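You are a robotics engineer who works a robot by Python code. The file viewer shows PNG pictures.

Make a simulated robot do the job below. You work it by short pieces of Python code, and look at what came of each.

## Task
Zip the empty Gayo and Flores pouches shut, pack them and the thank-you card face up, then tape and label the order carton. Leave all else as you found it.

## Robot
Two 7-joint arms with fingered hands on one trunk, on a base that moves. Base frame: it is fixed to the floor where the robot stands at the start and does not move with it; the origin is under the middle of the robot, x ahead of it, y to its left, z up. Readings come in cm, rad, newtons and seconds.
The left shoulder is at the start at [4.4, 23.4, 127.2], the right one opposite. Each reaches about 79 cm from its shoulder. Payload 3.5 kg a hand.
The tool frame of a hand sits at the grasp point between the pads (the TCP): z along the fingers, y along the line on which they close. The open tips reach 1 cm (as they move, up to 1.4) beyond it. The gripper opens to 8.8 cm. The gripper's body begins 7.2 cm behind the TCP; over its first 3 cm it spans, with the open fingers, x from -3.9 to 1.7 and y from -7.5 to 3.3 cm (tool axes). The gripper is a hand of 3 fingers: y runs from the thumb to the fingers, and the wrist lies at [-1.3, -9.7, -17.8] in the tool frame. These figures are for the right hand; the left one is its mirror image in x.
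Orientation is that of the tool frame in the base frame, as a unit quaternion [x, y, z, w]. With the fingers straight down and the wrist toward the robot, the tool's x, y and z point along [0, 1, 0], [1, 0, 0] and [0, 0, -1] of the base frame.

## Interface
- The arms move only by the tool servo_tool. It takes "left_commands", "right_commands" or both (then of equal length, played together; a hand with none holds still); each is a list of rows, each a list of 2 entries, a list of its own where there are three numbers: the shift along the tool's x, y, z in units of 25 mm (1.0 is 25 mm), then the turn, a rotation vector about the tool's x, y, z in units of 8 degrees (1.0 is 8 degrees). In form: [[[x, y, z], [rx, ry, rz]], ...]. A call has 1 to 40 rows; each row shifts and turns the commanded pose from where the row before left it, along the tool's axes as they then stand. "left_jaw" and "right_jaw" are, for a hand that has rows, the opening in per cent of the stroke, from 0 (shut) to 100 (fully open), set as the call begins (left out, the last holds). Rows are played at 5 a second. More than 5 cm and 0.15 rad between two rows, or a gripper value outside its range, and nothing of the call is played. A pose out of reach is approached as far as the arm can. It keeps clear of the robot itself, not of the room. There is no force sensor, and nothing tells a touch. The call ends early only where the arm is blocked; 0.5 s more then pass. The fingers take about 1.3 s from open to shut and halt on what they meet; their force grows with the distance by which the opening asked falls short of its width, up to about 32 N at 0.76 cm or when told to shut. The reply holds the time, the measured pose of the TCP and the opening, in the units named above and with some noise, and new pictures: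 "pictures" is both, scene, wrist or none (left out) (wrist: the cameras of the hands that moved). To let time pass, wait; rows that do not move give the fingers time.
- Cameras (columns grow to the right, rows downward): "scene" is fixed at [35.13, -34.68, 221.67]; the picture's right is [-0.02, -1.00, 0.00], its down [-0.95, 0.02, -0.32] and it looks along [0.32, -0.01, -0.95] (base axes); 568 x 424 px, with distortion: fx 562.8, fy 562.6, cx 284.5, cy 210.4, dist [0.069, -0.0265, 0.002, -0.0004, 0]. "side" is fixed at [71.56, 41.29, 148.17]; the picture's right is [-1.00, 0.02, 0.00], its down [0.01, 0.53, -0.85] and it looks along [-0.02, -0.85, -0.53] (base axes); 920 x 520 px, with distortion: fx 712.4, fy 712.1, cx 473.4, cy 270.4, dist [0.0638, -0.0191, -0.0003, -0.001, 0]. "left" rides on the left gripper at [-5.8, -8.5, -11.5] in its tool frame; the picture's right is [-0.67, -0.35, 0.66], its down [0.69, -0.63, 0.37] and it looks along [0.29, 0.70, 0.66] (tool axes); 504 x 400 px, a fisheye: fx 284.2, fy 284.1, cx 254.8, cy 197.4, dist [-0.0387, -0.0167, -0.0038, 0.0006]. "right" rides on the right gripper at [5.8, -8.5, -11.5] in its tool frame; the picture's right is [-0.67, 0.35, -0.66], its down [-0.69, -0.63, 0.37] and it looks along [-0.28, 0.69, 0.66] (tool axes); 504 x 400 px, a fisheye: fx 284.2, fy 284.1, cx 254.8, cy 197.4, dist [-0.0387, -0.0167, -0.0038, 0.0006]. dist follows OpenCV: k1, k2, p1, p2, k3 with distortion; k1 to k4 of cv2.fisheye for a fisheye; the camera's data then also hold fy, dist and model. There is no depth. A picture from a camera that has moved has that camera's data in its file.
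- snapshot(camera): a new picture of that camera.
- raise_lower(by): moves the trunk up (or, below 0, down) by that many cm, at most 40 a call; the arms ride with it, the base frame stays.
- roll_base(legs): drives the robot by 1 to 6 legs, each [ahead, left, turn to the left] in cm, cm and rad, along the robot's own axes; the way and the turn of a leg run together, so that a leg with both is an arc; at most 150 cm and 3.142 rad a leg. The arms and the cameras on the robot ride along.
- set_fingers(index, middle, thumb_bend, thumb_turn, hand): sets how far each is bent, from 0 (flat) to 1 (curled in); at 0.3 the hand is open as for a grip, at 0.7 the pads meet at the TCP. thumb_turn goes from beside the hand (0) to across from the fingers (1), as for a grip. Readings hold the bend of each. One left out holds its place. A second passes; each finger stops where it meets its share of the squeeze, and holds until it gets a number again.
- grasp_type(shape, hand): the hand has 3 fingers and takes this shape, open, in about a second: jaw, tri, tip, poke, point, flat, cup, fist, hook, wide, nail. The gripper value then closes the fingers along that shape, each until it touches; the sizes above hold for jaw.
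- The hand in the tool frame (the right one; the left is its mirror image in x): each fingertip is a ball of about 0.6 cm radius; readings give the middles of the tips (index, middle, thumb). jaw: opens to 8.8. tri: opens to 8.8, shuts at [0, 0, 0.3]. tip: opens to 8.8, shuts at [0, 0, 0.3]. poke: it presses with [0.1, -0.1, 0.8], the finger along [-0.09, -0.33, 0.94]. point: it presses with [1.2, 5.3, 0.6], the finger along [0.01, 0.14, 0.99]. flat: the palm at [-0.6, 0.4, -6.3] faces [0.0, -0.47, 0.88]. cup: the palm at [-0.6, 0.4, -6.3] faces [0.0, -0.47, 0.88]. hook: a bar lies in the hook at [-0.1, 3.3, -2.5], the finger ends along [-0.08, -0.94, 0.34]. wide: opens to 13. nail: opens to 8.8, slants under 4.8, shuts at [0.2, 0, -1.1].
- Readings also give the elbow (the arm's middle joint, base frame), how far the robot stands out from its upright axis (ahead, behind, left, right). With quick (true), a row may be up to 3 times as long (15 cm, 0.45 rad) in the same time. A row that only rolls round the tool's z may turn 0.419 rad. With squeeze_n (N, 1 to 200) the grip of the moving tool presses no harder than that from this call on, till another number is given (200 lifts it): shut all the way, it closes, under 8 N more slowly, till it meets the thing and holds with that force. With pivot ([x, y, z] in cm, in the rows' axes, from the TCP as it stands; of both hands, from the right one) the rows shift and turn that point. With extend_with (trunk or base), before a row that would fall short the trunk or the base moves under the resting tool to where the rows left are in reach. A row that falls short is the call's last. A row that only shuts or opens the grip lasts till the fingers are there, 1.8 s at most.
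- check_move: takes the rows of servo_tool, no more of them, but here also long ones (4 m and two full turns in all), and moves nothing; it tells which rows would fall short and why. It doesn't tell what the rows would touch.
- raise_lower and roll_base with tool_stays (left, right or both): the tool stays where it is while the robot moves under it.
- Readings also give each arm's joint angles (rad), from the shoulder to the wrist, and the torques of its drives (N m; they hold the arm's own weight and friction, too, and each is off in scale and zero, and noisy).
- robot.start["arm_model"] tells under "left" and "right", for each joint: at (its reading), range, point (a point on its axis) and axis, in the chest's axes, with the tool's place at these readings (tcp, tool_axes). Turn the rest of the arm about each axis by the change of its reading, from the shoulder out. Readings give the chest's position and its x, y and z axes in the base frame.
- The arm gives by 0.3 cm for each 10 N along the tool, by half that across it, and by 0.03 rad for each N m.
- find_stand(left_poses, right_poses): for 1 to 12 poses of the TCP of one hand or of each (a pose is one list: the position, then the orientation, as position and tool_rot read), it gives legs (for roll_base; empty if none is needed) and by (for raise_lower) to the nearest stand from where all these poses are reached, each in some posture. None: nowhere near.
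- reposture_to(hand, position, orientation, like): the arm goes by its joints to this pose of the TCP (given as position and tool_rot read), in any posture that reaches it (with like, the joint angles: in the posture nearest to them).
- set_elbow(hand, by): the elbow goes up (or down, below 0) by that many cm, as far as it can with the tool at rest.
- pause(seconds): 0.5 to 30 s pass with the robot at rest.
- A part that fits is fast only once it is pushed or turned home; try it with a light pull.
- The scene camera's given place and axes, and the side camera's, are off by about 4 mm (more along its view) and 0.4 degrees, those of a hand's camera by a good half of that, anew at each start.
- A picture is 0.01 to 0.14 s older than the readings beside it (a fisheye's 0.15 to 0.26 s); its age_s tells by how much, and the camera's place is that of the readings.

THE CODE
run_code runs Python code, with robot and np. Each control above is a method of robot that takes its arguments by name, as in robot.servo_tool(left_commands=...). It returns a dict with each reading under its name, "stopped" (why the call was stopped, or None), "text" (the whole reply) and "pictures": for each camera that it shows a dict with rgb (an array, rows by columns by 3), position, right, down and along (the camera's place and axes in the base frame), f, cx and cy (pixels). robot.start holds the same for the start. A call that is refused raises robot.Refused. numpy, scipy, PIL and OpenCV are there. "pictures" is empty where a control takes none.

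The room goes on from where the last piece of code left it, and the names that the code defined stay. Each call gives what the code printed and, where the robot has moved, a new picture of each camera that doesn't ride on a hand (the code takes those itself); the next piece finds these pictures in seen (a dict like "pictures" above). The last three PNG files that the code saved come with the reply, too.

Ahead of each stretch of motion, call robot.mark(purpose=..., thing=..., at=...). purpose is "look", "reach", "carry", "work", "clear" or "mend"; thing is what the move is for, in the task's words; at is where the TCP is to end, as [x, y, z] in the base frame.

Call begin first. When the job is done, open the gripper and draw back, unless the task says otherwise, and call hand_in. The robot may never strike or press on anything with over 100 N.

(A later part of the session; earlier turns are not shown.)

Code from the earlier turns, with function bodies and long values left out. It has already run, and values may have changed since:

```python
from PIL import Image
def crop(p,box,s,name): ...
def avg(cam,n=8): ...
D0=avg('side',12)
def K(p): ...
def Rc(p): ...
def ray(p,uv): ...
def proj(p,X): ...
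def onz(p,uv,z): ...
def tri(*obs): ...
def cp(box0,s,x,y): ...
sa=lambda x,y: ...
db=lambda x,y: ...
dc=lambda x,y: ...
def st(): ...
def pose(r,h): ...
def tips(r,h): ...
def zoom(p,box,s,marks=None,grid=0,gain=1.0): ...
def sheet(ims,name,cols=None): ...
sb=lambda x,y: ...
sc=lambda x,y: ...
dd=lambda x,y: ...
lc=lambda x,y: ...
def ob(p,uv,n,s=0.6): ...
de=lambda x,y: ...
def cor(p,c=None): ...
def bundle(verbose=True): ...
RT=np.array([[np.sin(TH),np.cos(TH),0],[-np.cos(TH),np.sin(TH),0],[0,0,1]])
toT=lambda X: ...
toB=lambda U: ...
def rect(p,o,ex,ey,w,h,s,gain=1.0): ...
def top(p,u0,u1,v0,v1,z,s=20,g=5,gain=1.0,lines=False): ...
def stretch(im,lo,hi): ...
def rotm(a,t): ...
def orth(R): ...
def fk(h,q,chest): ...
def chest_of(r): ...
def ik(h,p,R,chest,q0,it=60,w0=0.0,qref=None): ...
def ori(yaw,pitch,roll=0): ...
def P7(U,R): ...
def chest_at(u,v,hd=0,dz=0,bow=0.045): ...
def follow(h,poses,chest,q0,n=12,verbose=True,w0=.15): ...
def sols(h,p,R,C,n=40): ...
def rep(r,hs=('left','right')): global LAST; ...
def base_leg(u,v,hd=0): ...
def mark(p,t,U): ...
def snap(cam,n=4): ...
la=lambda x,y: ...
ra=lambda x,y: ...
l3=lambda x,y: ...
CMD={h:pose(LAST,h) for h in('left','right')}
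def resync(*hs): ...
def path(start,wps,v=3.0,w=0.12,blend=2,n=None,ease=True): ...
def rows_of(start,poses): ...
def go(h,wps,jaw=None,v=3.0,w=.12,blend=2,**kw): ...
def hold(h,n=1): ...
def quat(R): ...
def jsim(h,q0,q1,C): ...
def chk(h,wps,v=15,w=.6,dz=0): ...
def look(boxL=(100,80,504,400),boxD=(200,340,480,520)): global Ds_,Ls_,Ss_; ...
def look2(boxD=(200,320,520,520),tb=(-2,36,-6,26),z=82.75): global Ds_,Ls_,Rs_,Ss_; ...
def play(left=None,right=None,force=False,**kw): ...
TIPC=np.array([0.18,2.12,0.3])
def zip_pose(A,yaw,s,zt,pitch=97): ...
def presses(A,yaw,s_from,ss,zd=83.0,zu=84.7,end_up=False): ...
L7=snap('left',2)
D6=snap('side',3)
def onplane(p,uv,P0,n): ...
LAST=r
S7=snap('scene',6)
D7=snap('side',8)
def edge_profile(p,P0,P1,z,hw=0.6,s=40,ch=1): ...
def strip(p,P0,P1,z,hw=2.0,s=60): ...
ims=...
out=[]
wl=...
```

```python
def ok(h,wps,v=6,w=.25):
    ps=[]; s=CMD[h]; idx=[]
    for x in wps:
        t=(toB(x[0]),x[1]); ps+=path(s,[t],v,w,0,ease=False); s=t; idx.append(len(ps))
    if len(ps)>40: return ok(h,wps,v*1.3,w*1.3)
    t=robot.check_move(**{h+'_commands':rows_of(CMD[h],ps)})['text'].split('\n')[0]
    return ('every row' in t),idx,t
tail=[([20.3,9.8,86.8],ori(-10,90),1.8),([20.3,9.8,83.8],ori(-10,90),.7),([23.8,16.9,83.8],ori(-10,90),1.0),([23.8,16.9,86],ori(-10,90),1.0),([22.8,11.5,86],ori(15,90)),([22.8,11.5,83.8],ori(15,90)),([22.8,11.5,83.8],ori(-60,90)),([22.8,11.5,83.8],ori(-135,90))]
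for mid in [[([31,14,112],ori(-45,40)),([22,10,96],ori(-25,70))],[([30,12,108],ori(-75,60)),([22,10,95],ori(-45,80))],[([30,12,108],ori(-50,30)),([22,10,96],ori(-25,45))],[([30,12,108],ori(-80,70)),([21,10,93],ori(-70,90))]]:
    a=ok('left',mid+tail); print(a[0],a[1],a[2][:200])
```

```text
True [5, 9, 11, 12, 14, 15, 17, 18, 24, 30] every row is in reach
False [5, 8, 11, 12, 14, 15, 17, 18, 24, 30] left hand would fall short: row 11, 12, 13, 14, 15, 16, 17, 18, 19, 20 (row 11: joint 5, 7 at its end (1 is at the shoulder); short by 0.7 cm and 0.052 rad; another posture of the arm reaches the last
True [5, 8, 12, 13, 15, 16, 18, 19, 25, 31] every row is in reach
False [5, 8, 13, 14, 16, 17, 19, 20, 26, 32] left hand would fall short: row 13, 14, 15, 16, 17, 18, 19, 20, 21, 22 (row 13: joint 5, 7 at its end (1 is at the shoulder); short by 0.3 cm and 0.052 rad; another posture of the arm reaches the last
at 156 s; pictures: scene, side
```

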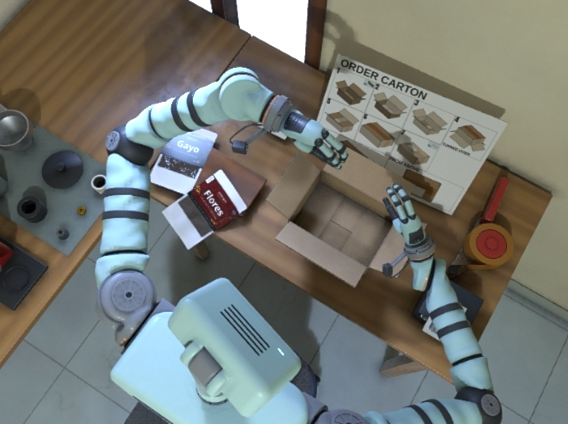

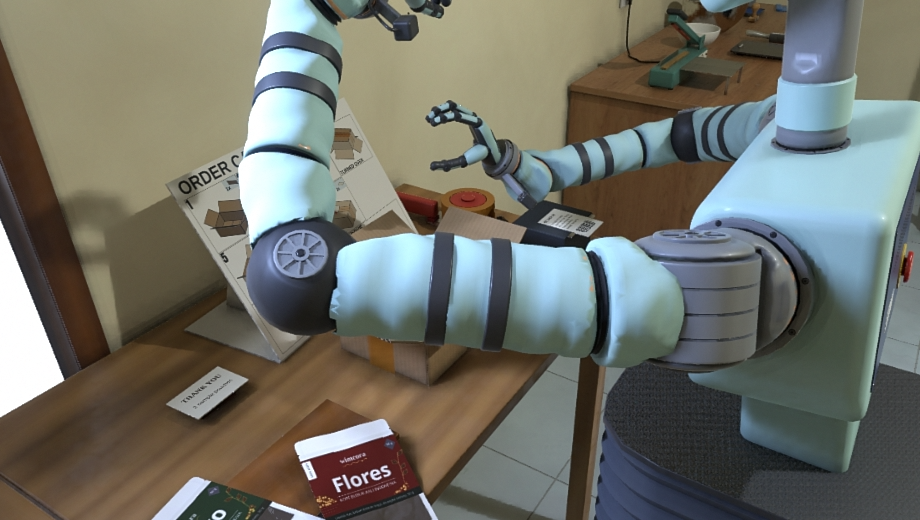

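```python
def P(h,wps,v=3.0,w=.12,blend=2): return path(CMD[h],[(toB(x[0]),)+tuple(x[1:]) for x in wps],v,w,blend)
mark('mend','Flores pouch',[23.8,16.9,83.8])
pl=P('left',[([31,14,112],ori(-45,40)),([22,10,96],ori(-25,70)),([20.3,9.8,87.5],ori(-10,90),2.0),([20.3,9.8,83.8],ori(-10,90),.7)],3.2,.13,1.5)
pr=P('right',[([76,12,108],ori(65,25))],2.5,.1)
r=play(left=pl,right=pr,lj=23,squeeze_n=200)
print(toT(tips(r,'left')),r['left_joint torques'])
r=go('left',[([23.8,16.9,83.8],ori(-10,90),1.0)],blend=1)
S7=snap('scene',3);L6=snap('left',2)
sheet([top(S7,-4,36,-8,26,82.8,20),top(L6,8,36,0,24,82.85,28,gain=1.3)],'a.png',2)
```

```text
t 162.4 stopped: None
  left tcp [20.42  9.96 83.88] z [ 0.   -0.01 -1.  ] y [ 0.18  0.98 -0.01] w 2.05 bend [0.61, 0.61, 0.61, 1.0] 
     q [ 0.85  1.53 -1.22  2.2   0.82 -0.87  1.42] elb [ -2. -16. 115.]
  right tcp [ 76.38  11.89 108.17] z [-0.82  0.39 -0.43] y [-0.39  0.18  0.9 ] w 5.51 bend [0.45, 0.44, 0.46, 0.99] 
     q [ 0.83  1.71 -1.09  1.92 -2.12 -1.1  -2.06] elb [104. -20. 120.]
   off left [0.12 0.16 0.08] [-0.32 -0.07 -0.08]
   off right [ 0.38 -0.11  0.17] [-0.03 -0.25 -0.21]
[[21.13 11.42 83.53]
 [19.79 11.74 83.55]
 [20.13  8.35 83.7 ]] [4.51, 6.18, 2.27, 0.32, 0.29, -0.25, 0.02]
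t 164.8 stopped: None
  left tcp [23.97 17.04 83.81] z [ 0. -0. -1.] y [ 0.18  0.98 -0.  ] w 1.95 bend [0.61, 0.6, 0.61, 1.0] 
     q [ 0.99  1.31 -1.22  1.97  0.98 -0.96  1.33] elb [  1. -11. 112.]
   off left [0.17 0.14 0.01] [-0.22 -0.13 -0.08]
at 165 s; pictures: scene, side, a.png
```

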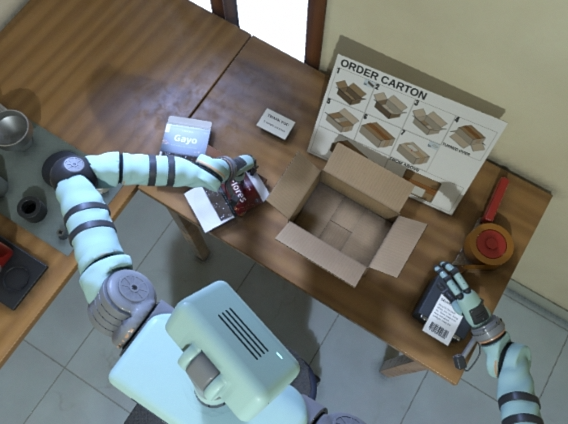

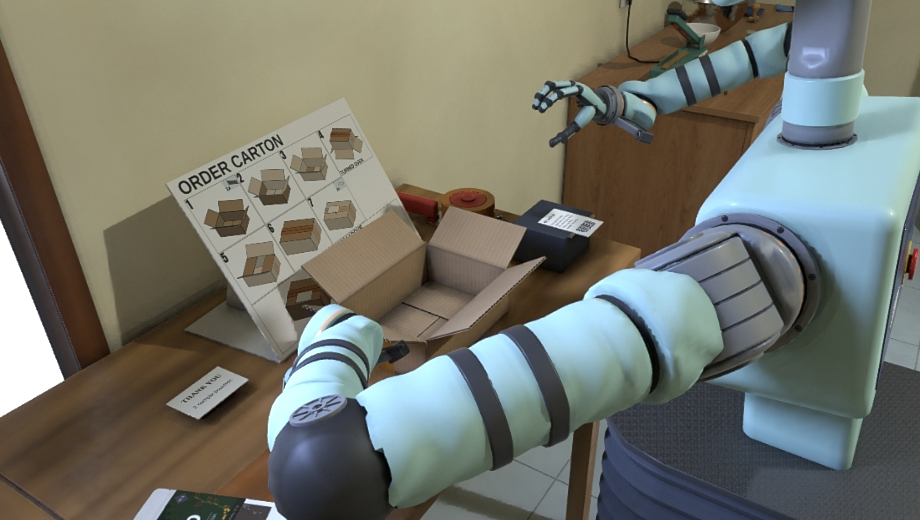

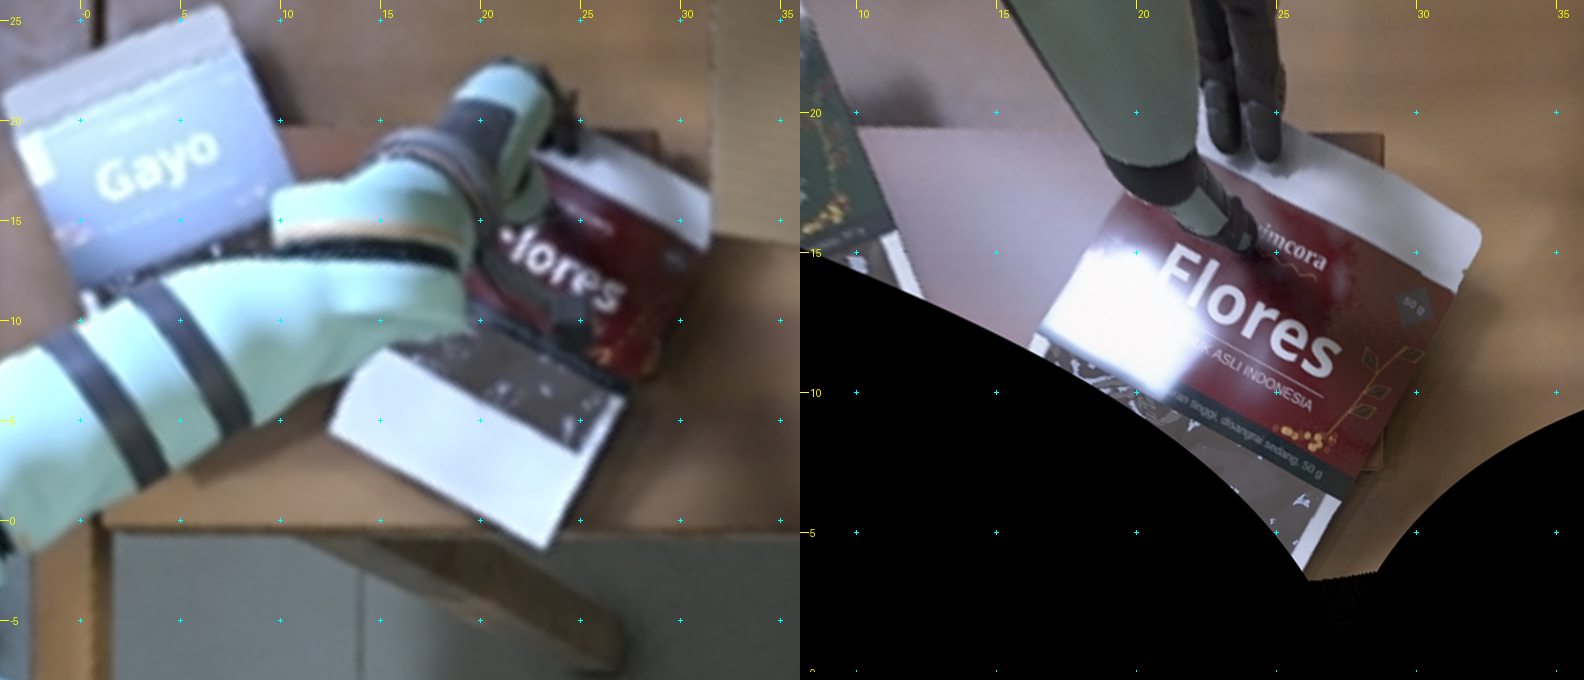

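```python
mark('work','Flores pouch',[21.7,10.3,83.9])
r=go('left',[([23.8,16.9,85.8],ori(-10,90),1.0),([22.4,11.3,86],ori(22,90),2.0)],w=.14,blend=1,quiet=True)
r=go('left',[([22.4,11.3,83.88],ori(25,90),.7)],jaw=62,blend=1)
print(toT(tips(r,'left')),r['left_joint torques'])
ps=[(CMD['left'][0],ori(y,90)) for y in (17,3,-13,-29,-45,-61,-77,-93,-109,-123,-133)]
r=play(left=ps)
S7=snap('scene',3);L6=snap('left',2)
sheet([top(S7,-4,36,-8,26,82.8,20),top(L6,8,36,0,24,82.85,28,gain=1.3)],'a.png',2)
```

```text
t 168.9 stopped: None
  left tcp [22.41 11.34 83.98] z [ 0. -0. -1.] y [-0.42  0.91 -0.  ] w 5.67 bend [0.45, 0.46, 0.44, 0.99] 
     q [ 0.92  1.28 -1.19  2.21  1.02 -1.65  2.25] elb [  1. -11. 110.]
   off left [0.01 0.04 0.1 ] [-0.14 -0.08 -0.18]
[[21.41 14.5  83.54]
 [20.24 13.96 83.64]
 [23.87  8.14 83.71]] [6.28, 4.29, 2.59, 0.3, 0.15, -0.02, 0.07]
t 171.7 stopped: None
  left tcp [22.41 11.31 83.8 ] z [ 0.  0. -1.] y [ 0.73 -0.68  0.  ] w 3.59 bend [0.55, 0.55, 0.54, 1.0] 
     q [ 1.15  1.14 -1.28  1.43  2.65 -1.71 -1.43] elb [  5.  -6. 112.]
   off left [ 0.01  0.01 -0.08] [ 0.09 -0.24 -0.1 ]
at 173 s; pictures: scene, side, a.png
```

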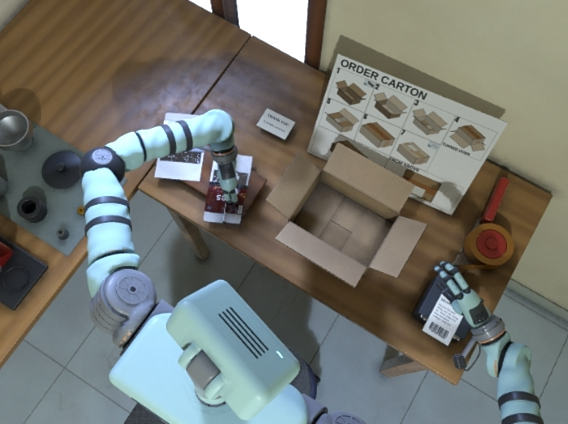

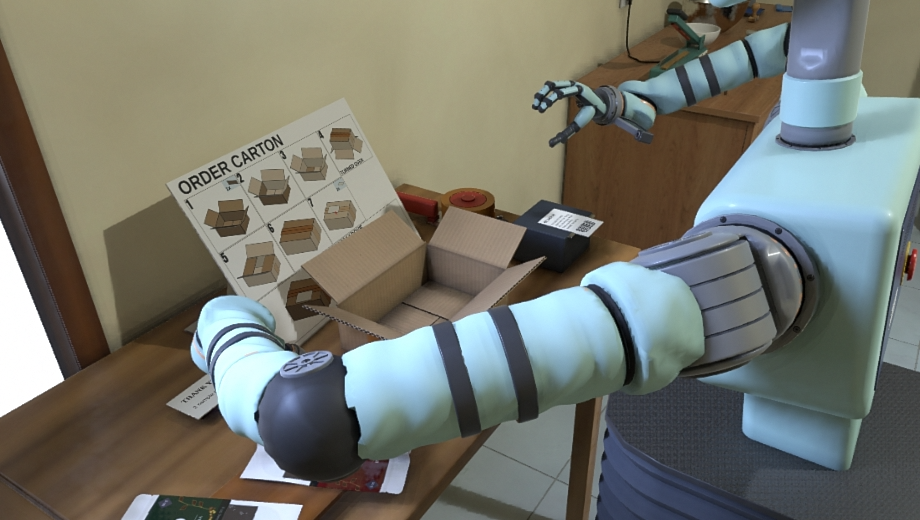

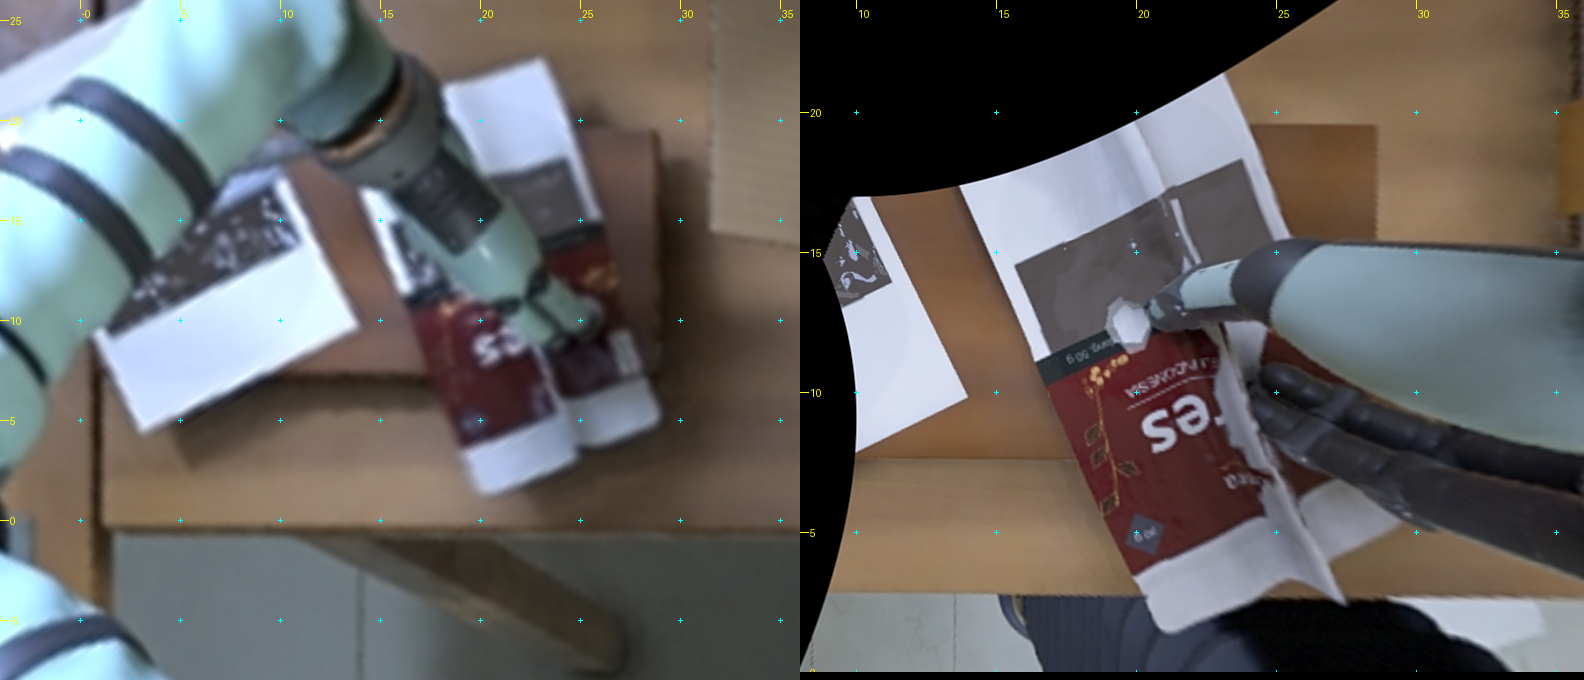

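```python
mark('clear','Flores pouch',[22.4,11.3,87])
r=go('left',[([22.4,11.3,87],ori(-133,90),1.0)],blend=1)
print(r['left_fingertips'])
S7=snap('scene',2);L6=snap('left',2)
sheet([top(S7,-4,36,-8,26,82.8,20),top(L6,8,36,0,24,82.85,28,gain=1.3),zoom(L6,(0,0,504,400),2,None,50,1.3)],'a.png',2)
```

```text
t 174.4 stopped: None
  left tcp [22.51 11.16 86.73] z [ 0. -0. -1.] y [ 0.73 -0.68  0.  ] w 2.91 bend [0.56, 0.57, 0.56, 1.0] 
     q [ 1.22  1.2  -1.31  1.48  2.71 -1.73 -1.38] elb [  4.  -6. 113.]
   off left [ 0.11 -0.14 -0.27] [-0.02 -0.23 -0.1 ]
[[-0.39, 2.08, 0.42], [0.96, 1.99, 0.29], [-0.13, -2.19, 0.32]]
at 175 s; pictures: scene, side, a.png
```

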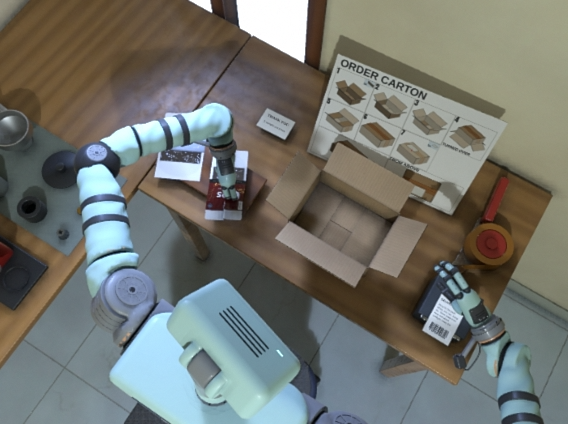

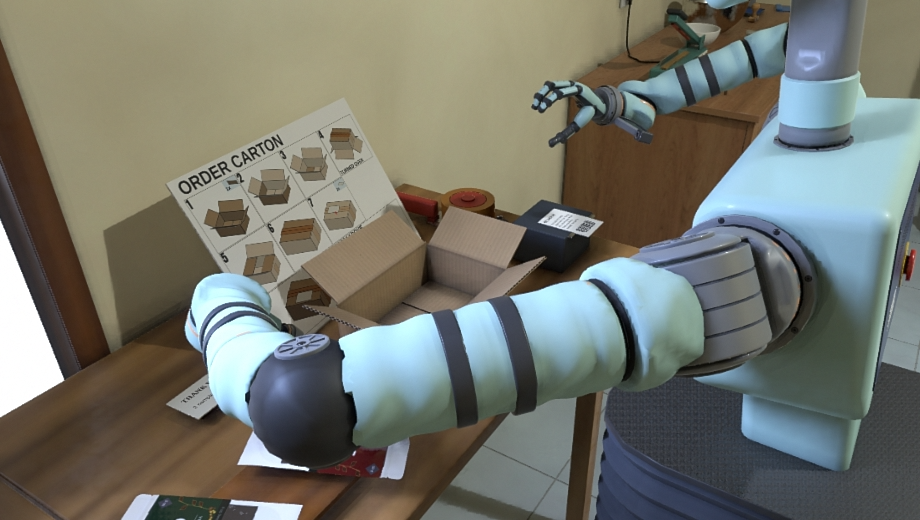

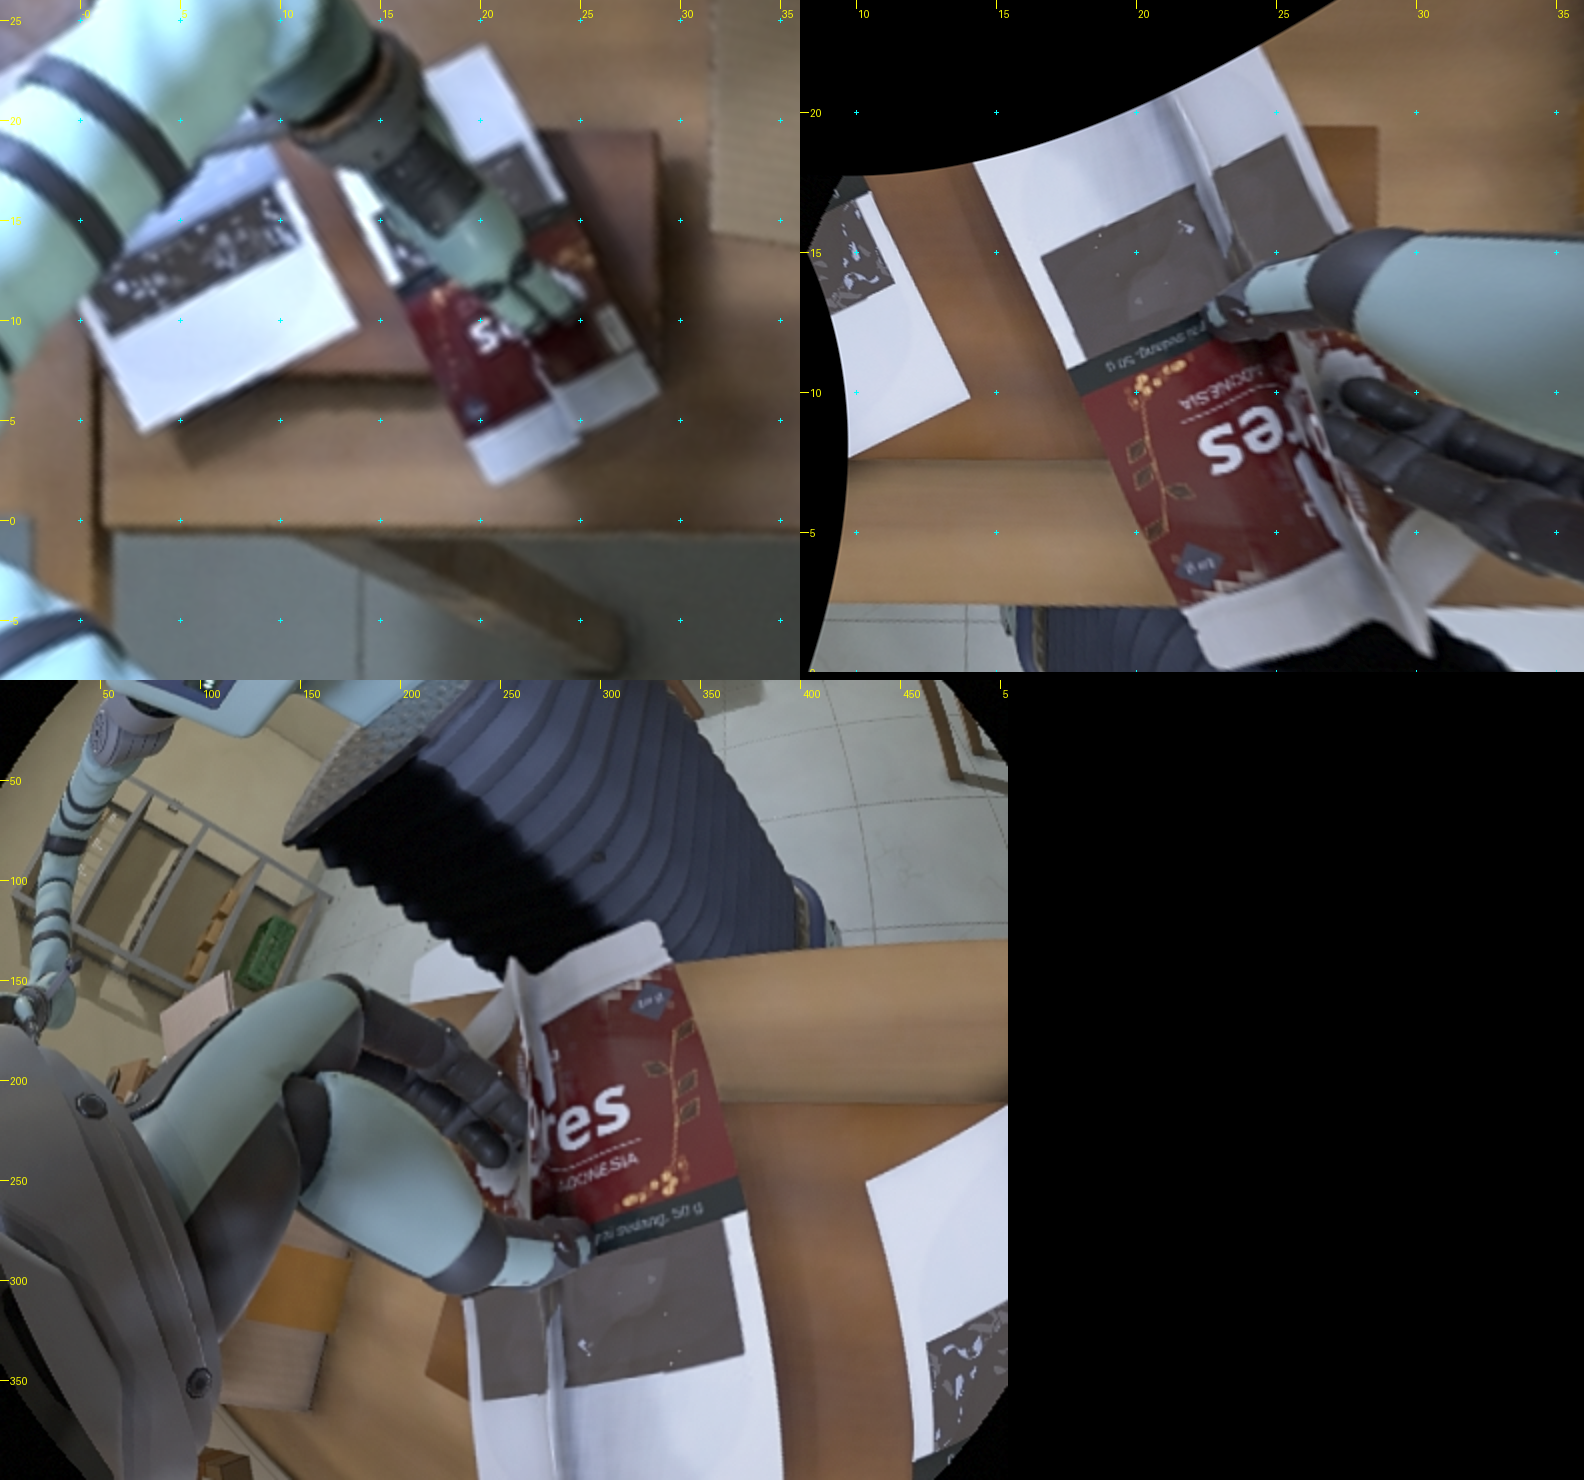

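```python
sheet([zoom(L6,(190,190,350,330),7,proj(cor(L6),tips(LAST,'left')),20,1.5)],'b.png')
mark('mend','Flores pouch',[22.0,11.5,84.6])
r=go('left',[([22.0,11.5,84.7],ori(-133,90),1.0)],blend=1)
r=play(left=hold('left',5),lj=100)
print(r['left_fingertips'])
S7=snap('scene',1);L6=snap('left',1)
sheet([top(S7,-4,36,-8,26,82.8,20),zoom(L6,(0,0,504,400),2,None,50,1.3)],'a.png',2)
```

```text
t 176.4 stopped: None
  left tcp [22.16 11.56 84.41] z [ 0. -0. -1.] y [ 0.73 -0.68  0.  ] w 2.45 bend [0.58, 0.59, 0.59, 1.0] 
     q [ 1.18  1.16 -1.3   1.43  2.68 -1.72 -1.43] elb [  5.  -6. 112.]
   off left [ 0.16  0.06 -0.29] [-0.02 -0.23 -0.1 ]
t 178.8 stopped: None
  left tcp [22.16 11.56 84.41] z [ 0. -0. -1.] y [ 0.73 -0.68  0.  ] w 8.74 bend [0.3, 0.3, 0.3, 0.97] 
     q [ 1.18  1.16 -1.3   1.43  2.68 -1.72 -1.43] elb [  5.  -6. 112.]
   off left [ 0.16  0.06 -0.29] [-0.02 -0.23 -0.1 ]
[[-0.49, 4.91, 0.24], [0.83, 5.01, 0.27], [0.05, -5.01, 0.04]]
at 179 s; pictures: scene, side, b.png, a.png
```

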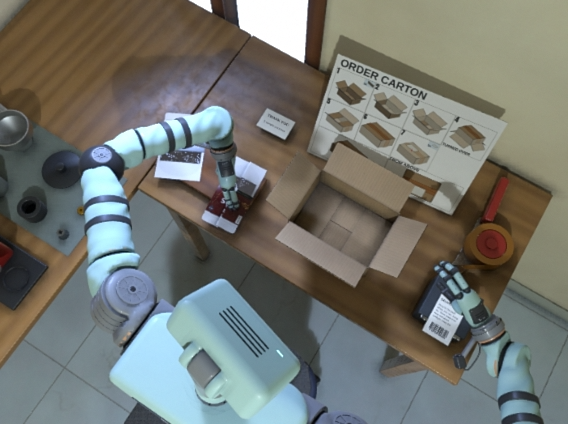

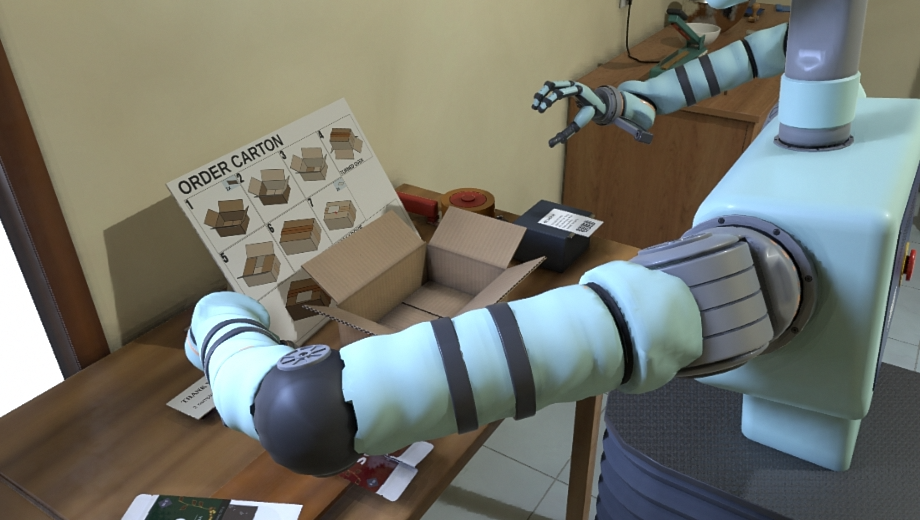

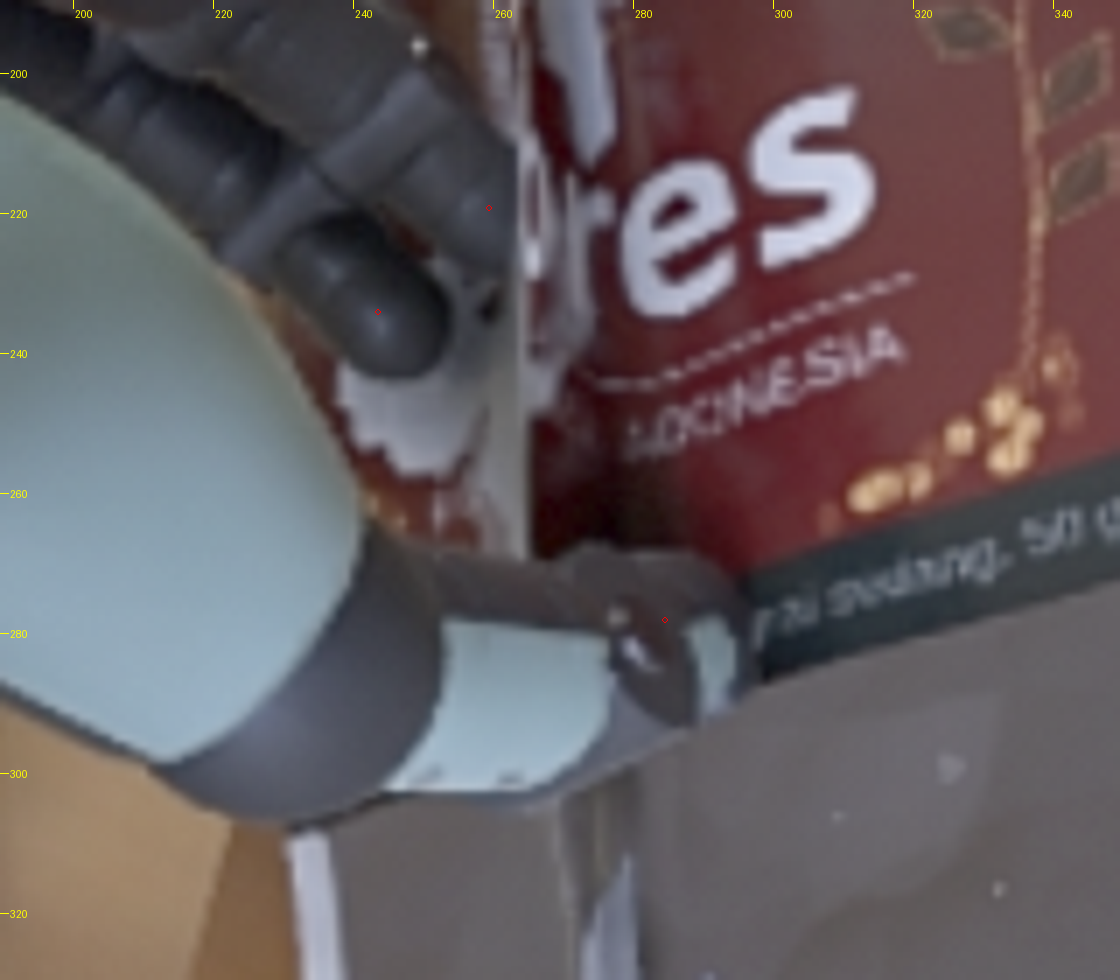

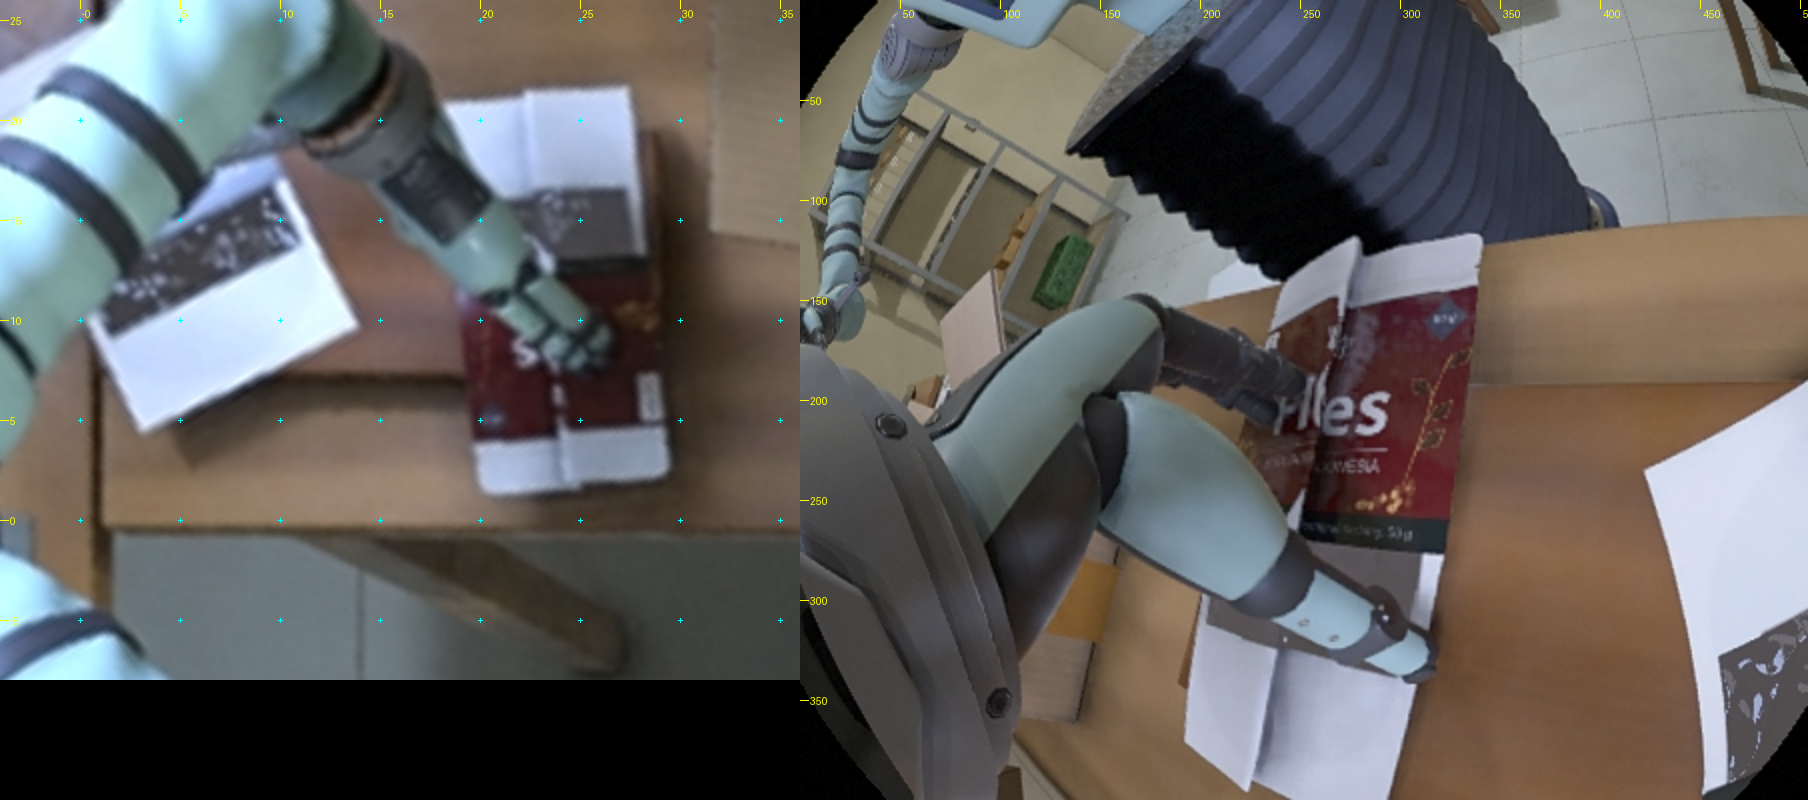

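```python
import inspect
look2()
```

```text
at 179 s; pictures: a.png
```

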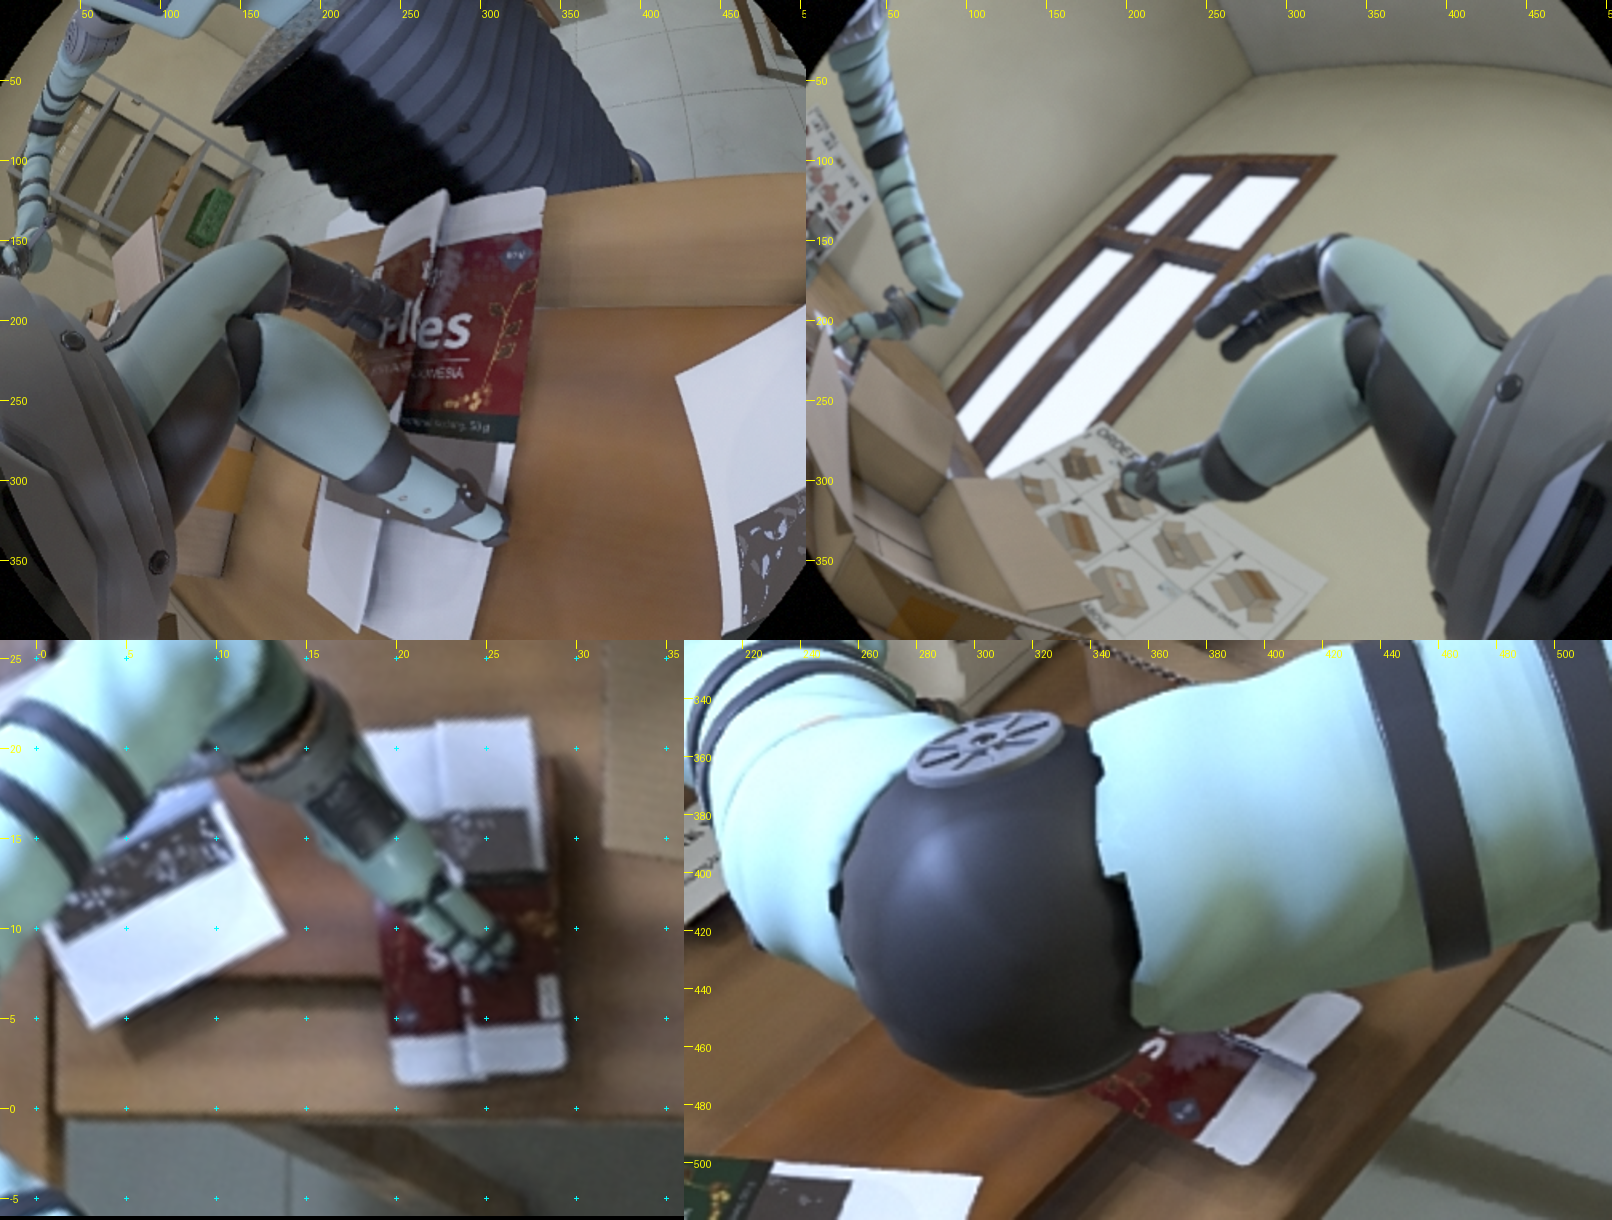

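```python
mark('clear','Flores pouch',[22,11.5,87.7])
r=go('left',[([22.0,11.5,87.7],ori(-133,90))],v=1.0)
print(np.round([toT(x) for x in tips(r,'left')],2))
look2()
```

```text
t 180.2 stopped: None
  left tcp [22.06 11.55 87.49] z [ 0. -0. -1.] y [ 0.73 -0.68  0.  ] w 8.74 bend [0.3, 0.3, 0.3, 0.97] 
     q [ 1.23  1.2  -1.29  1.47  2.73 -1.77 -1.37] elb [  4.  -6. 114.]
   off left [ 0.06  0.05 -0.21] [-0.02 -0.23 -0.1 ]
[[25.31  7.84 87.26]
 [26.29  8.73 87.24]
 [18.44 15.01 87.43]]
at 180 s; pictures: scene, side, a.png
```

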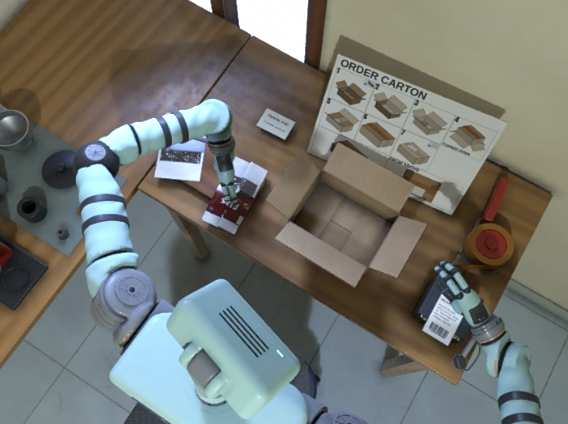

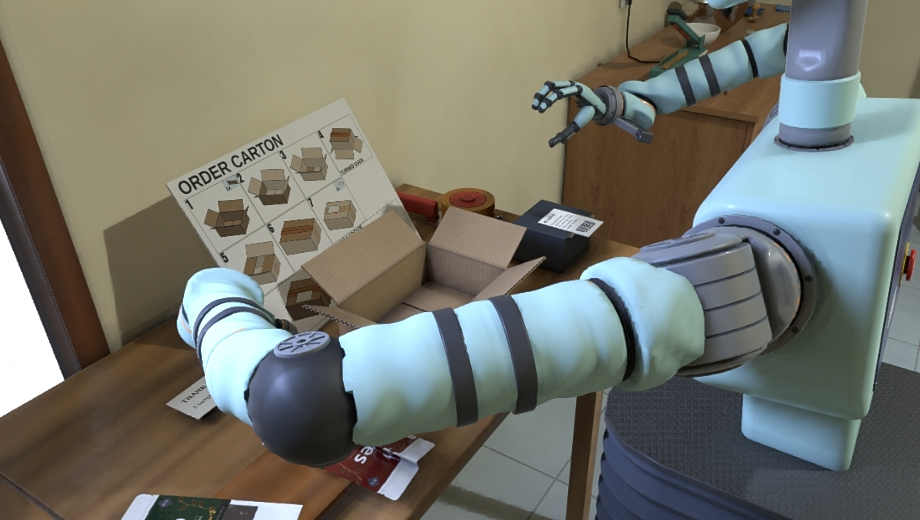

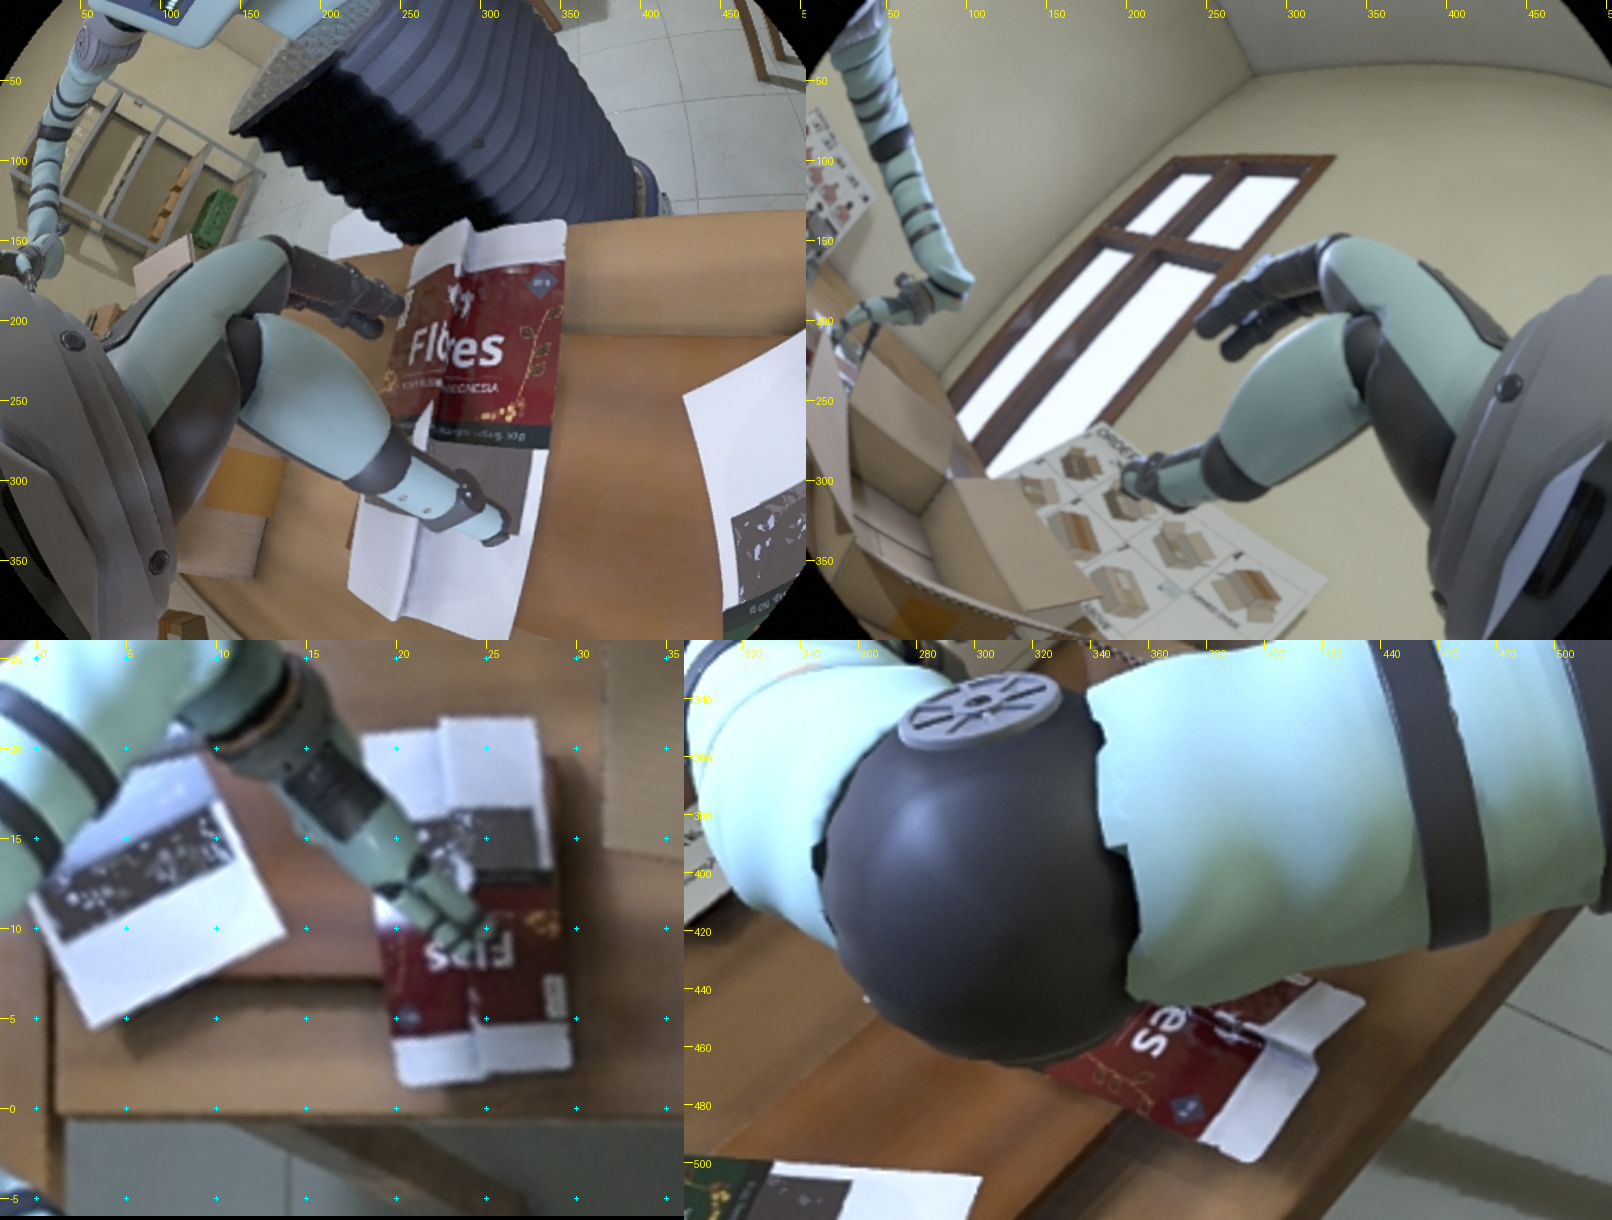

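```python
Ls_=snap('left',4);Ds_=snap('side',4);Ss_=snap('scene',4)
sheet([zoom(Ls_,(200,110,380,400),4,None,20,1.3),zoom(Ds_,(320,420,450,510),7,None,10),zoom(Ss_,(190,150,280,245),8,None,10)],'a.png',2)
print(TIPC)
```

```text
[0.18 2.12 0.3 ]
at 180 s; pictures: a.png
```

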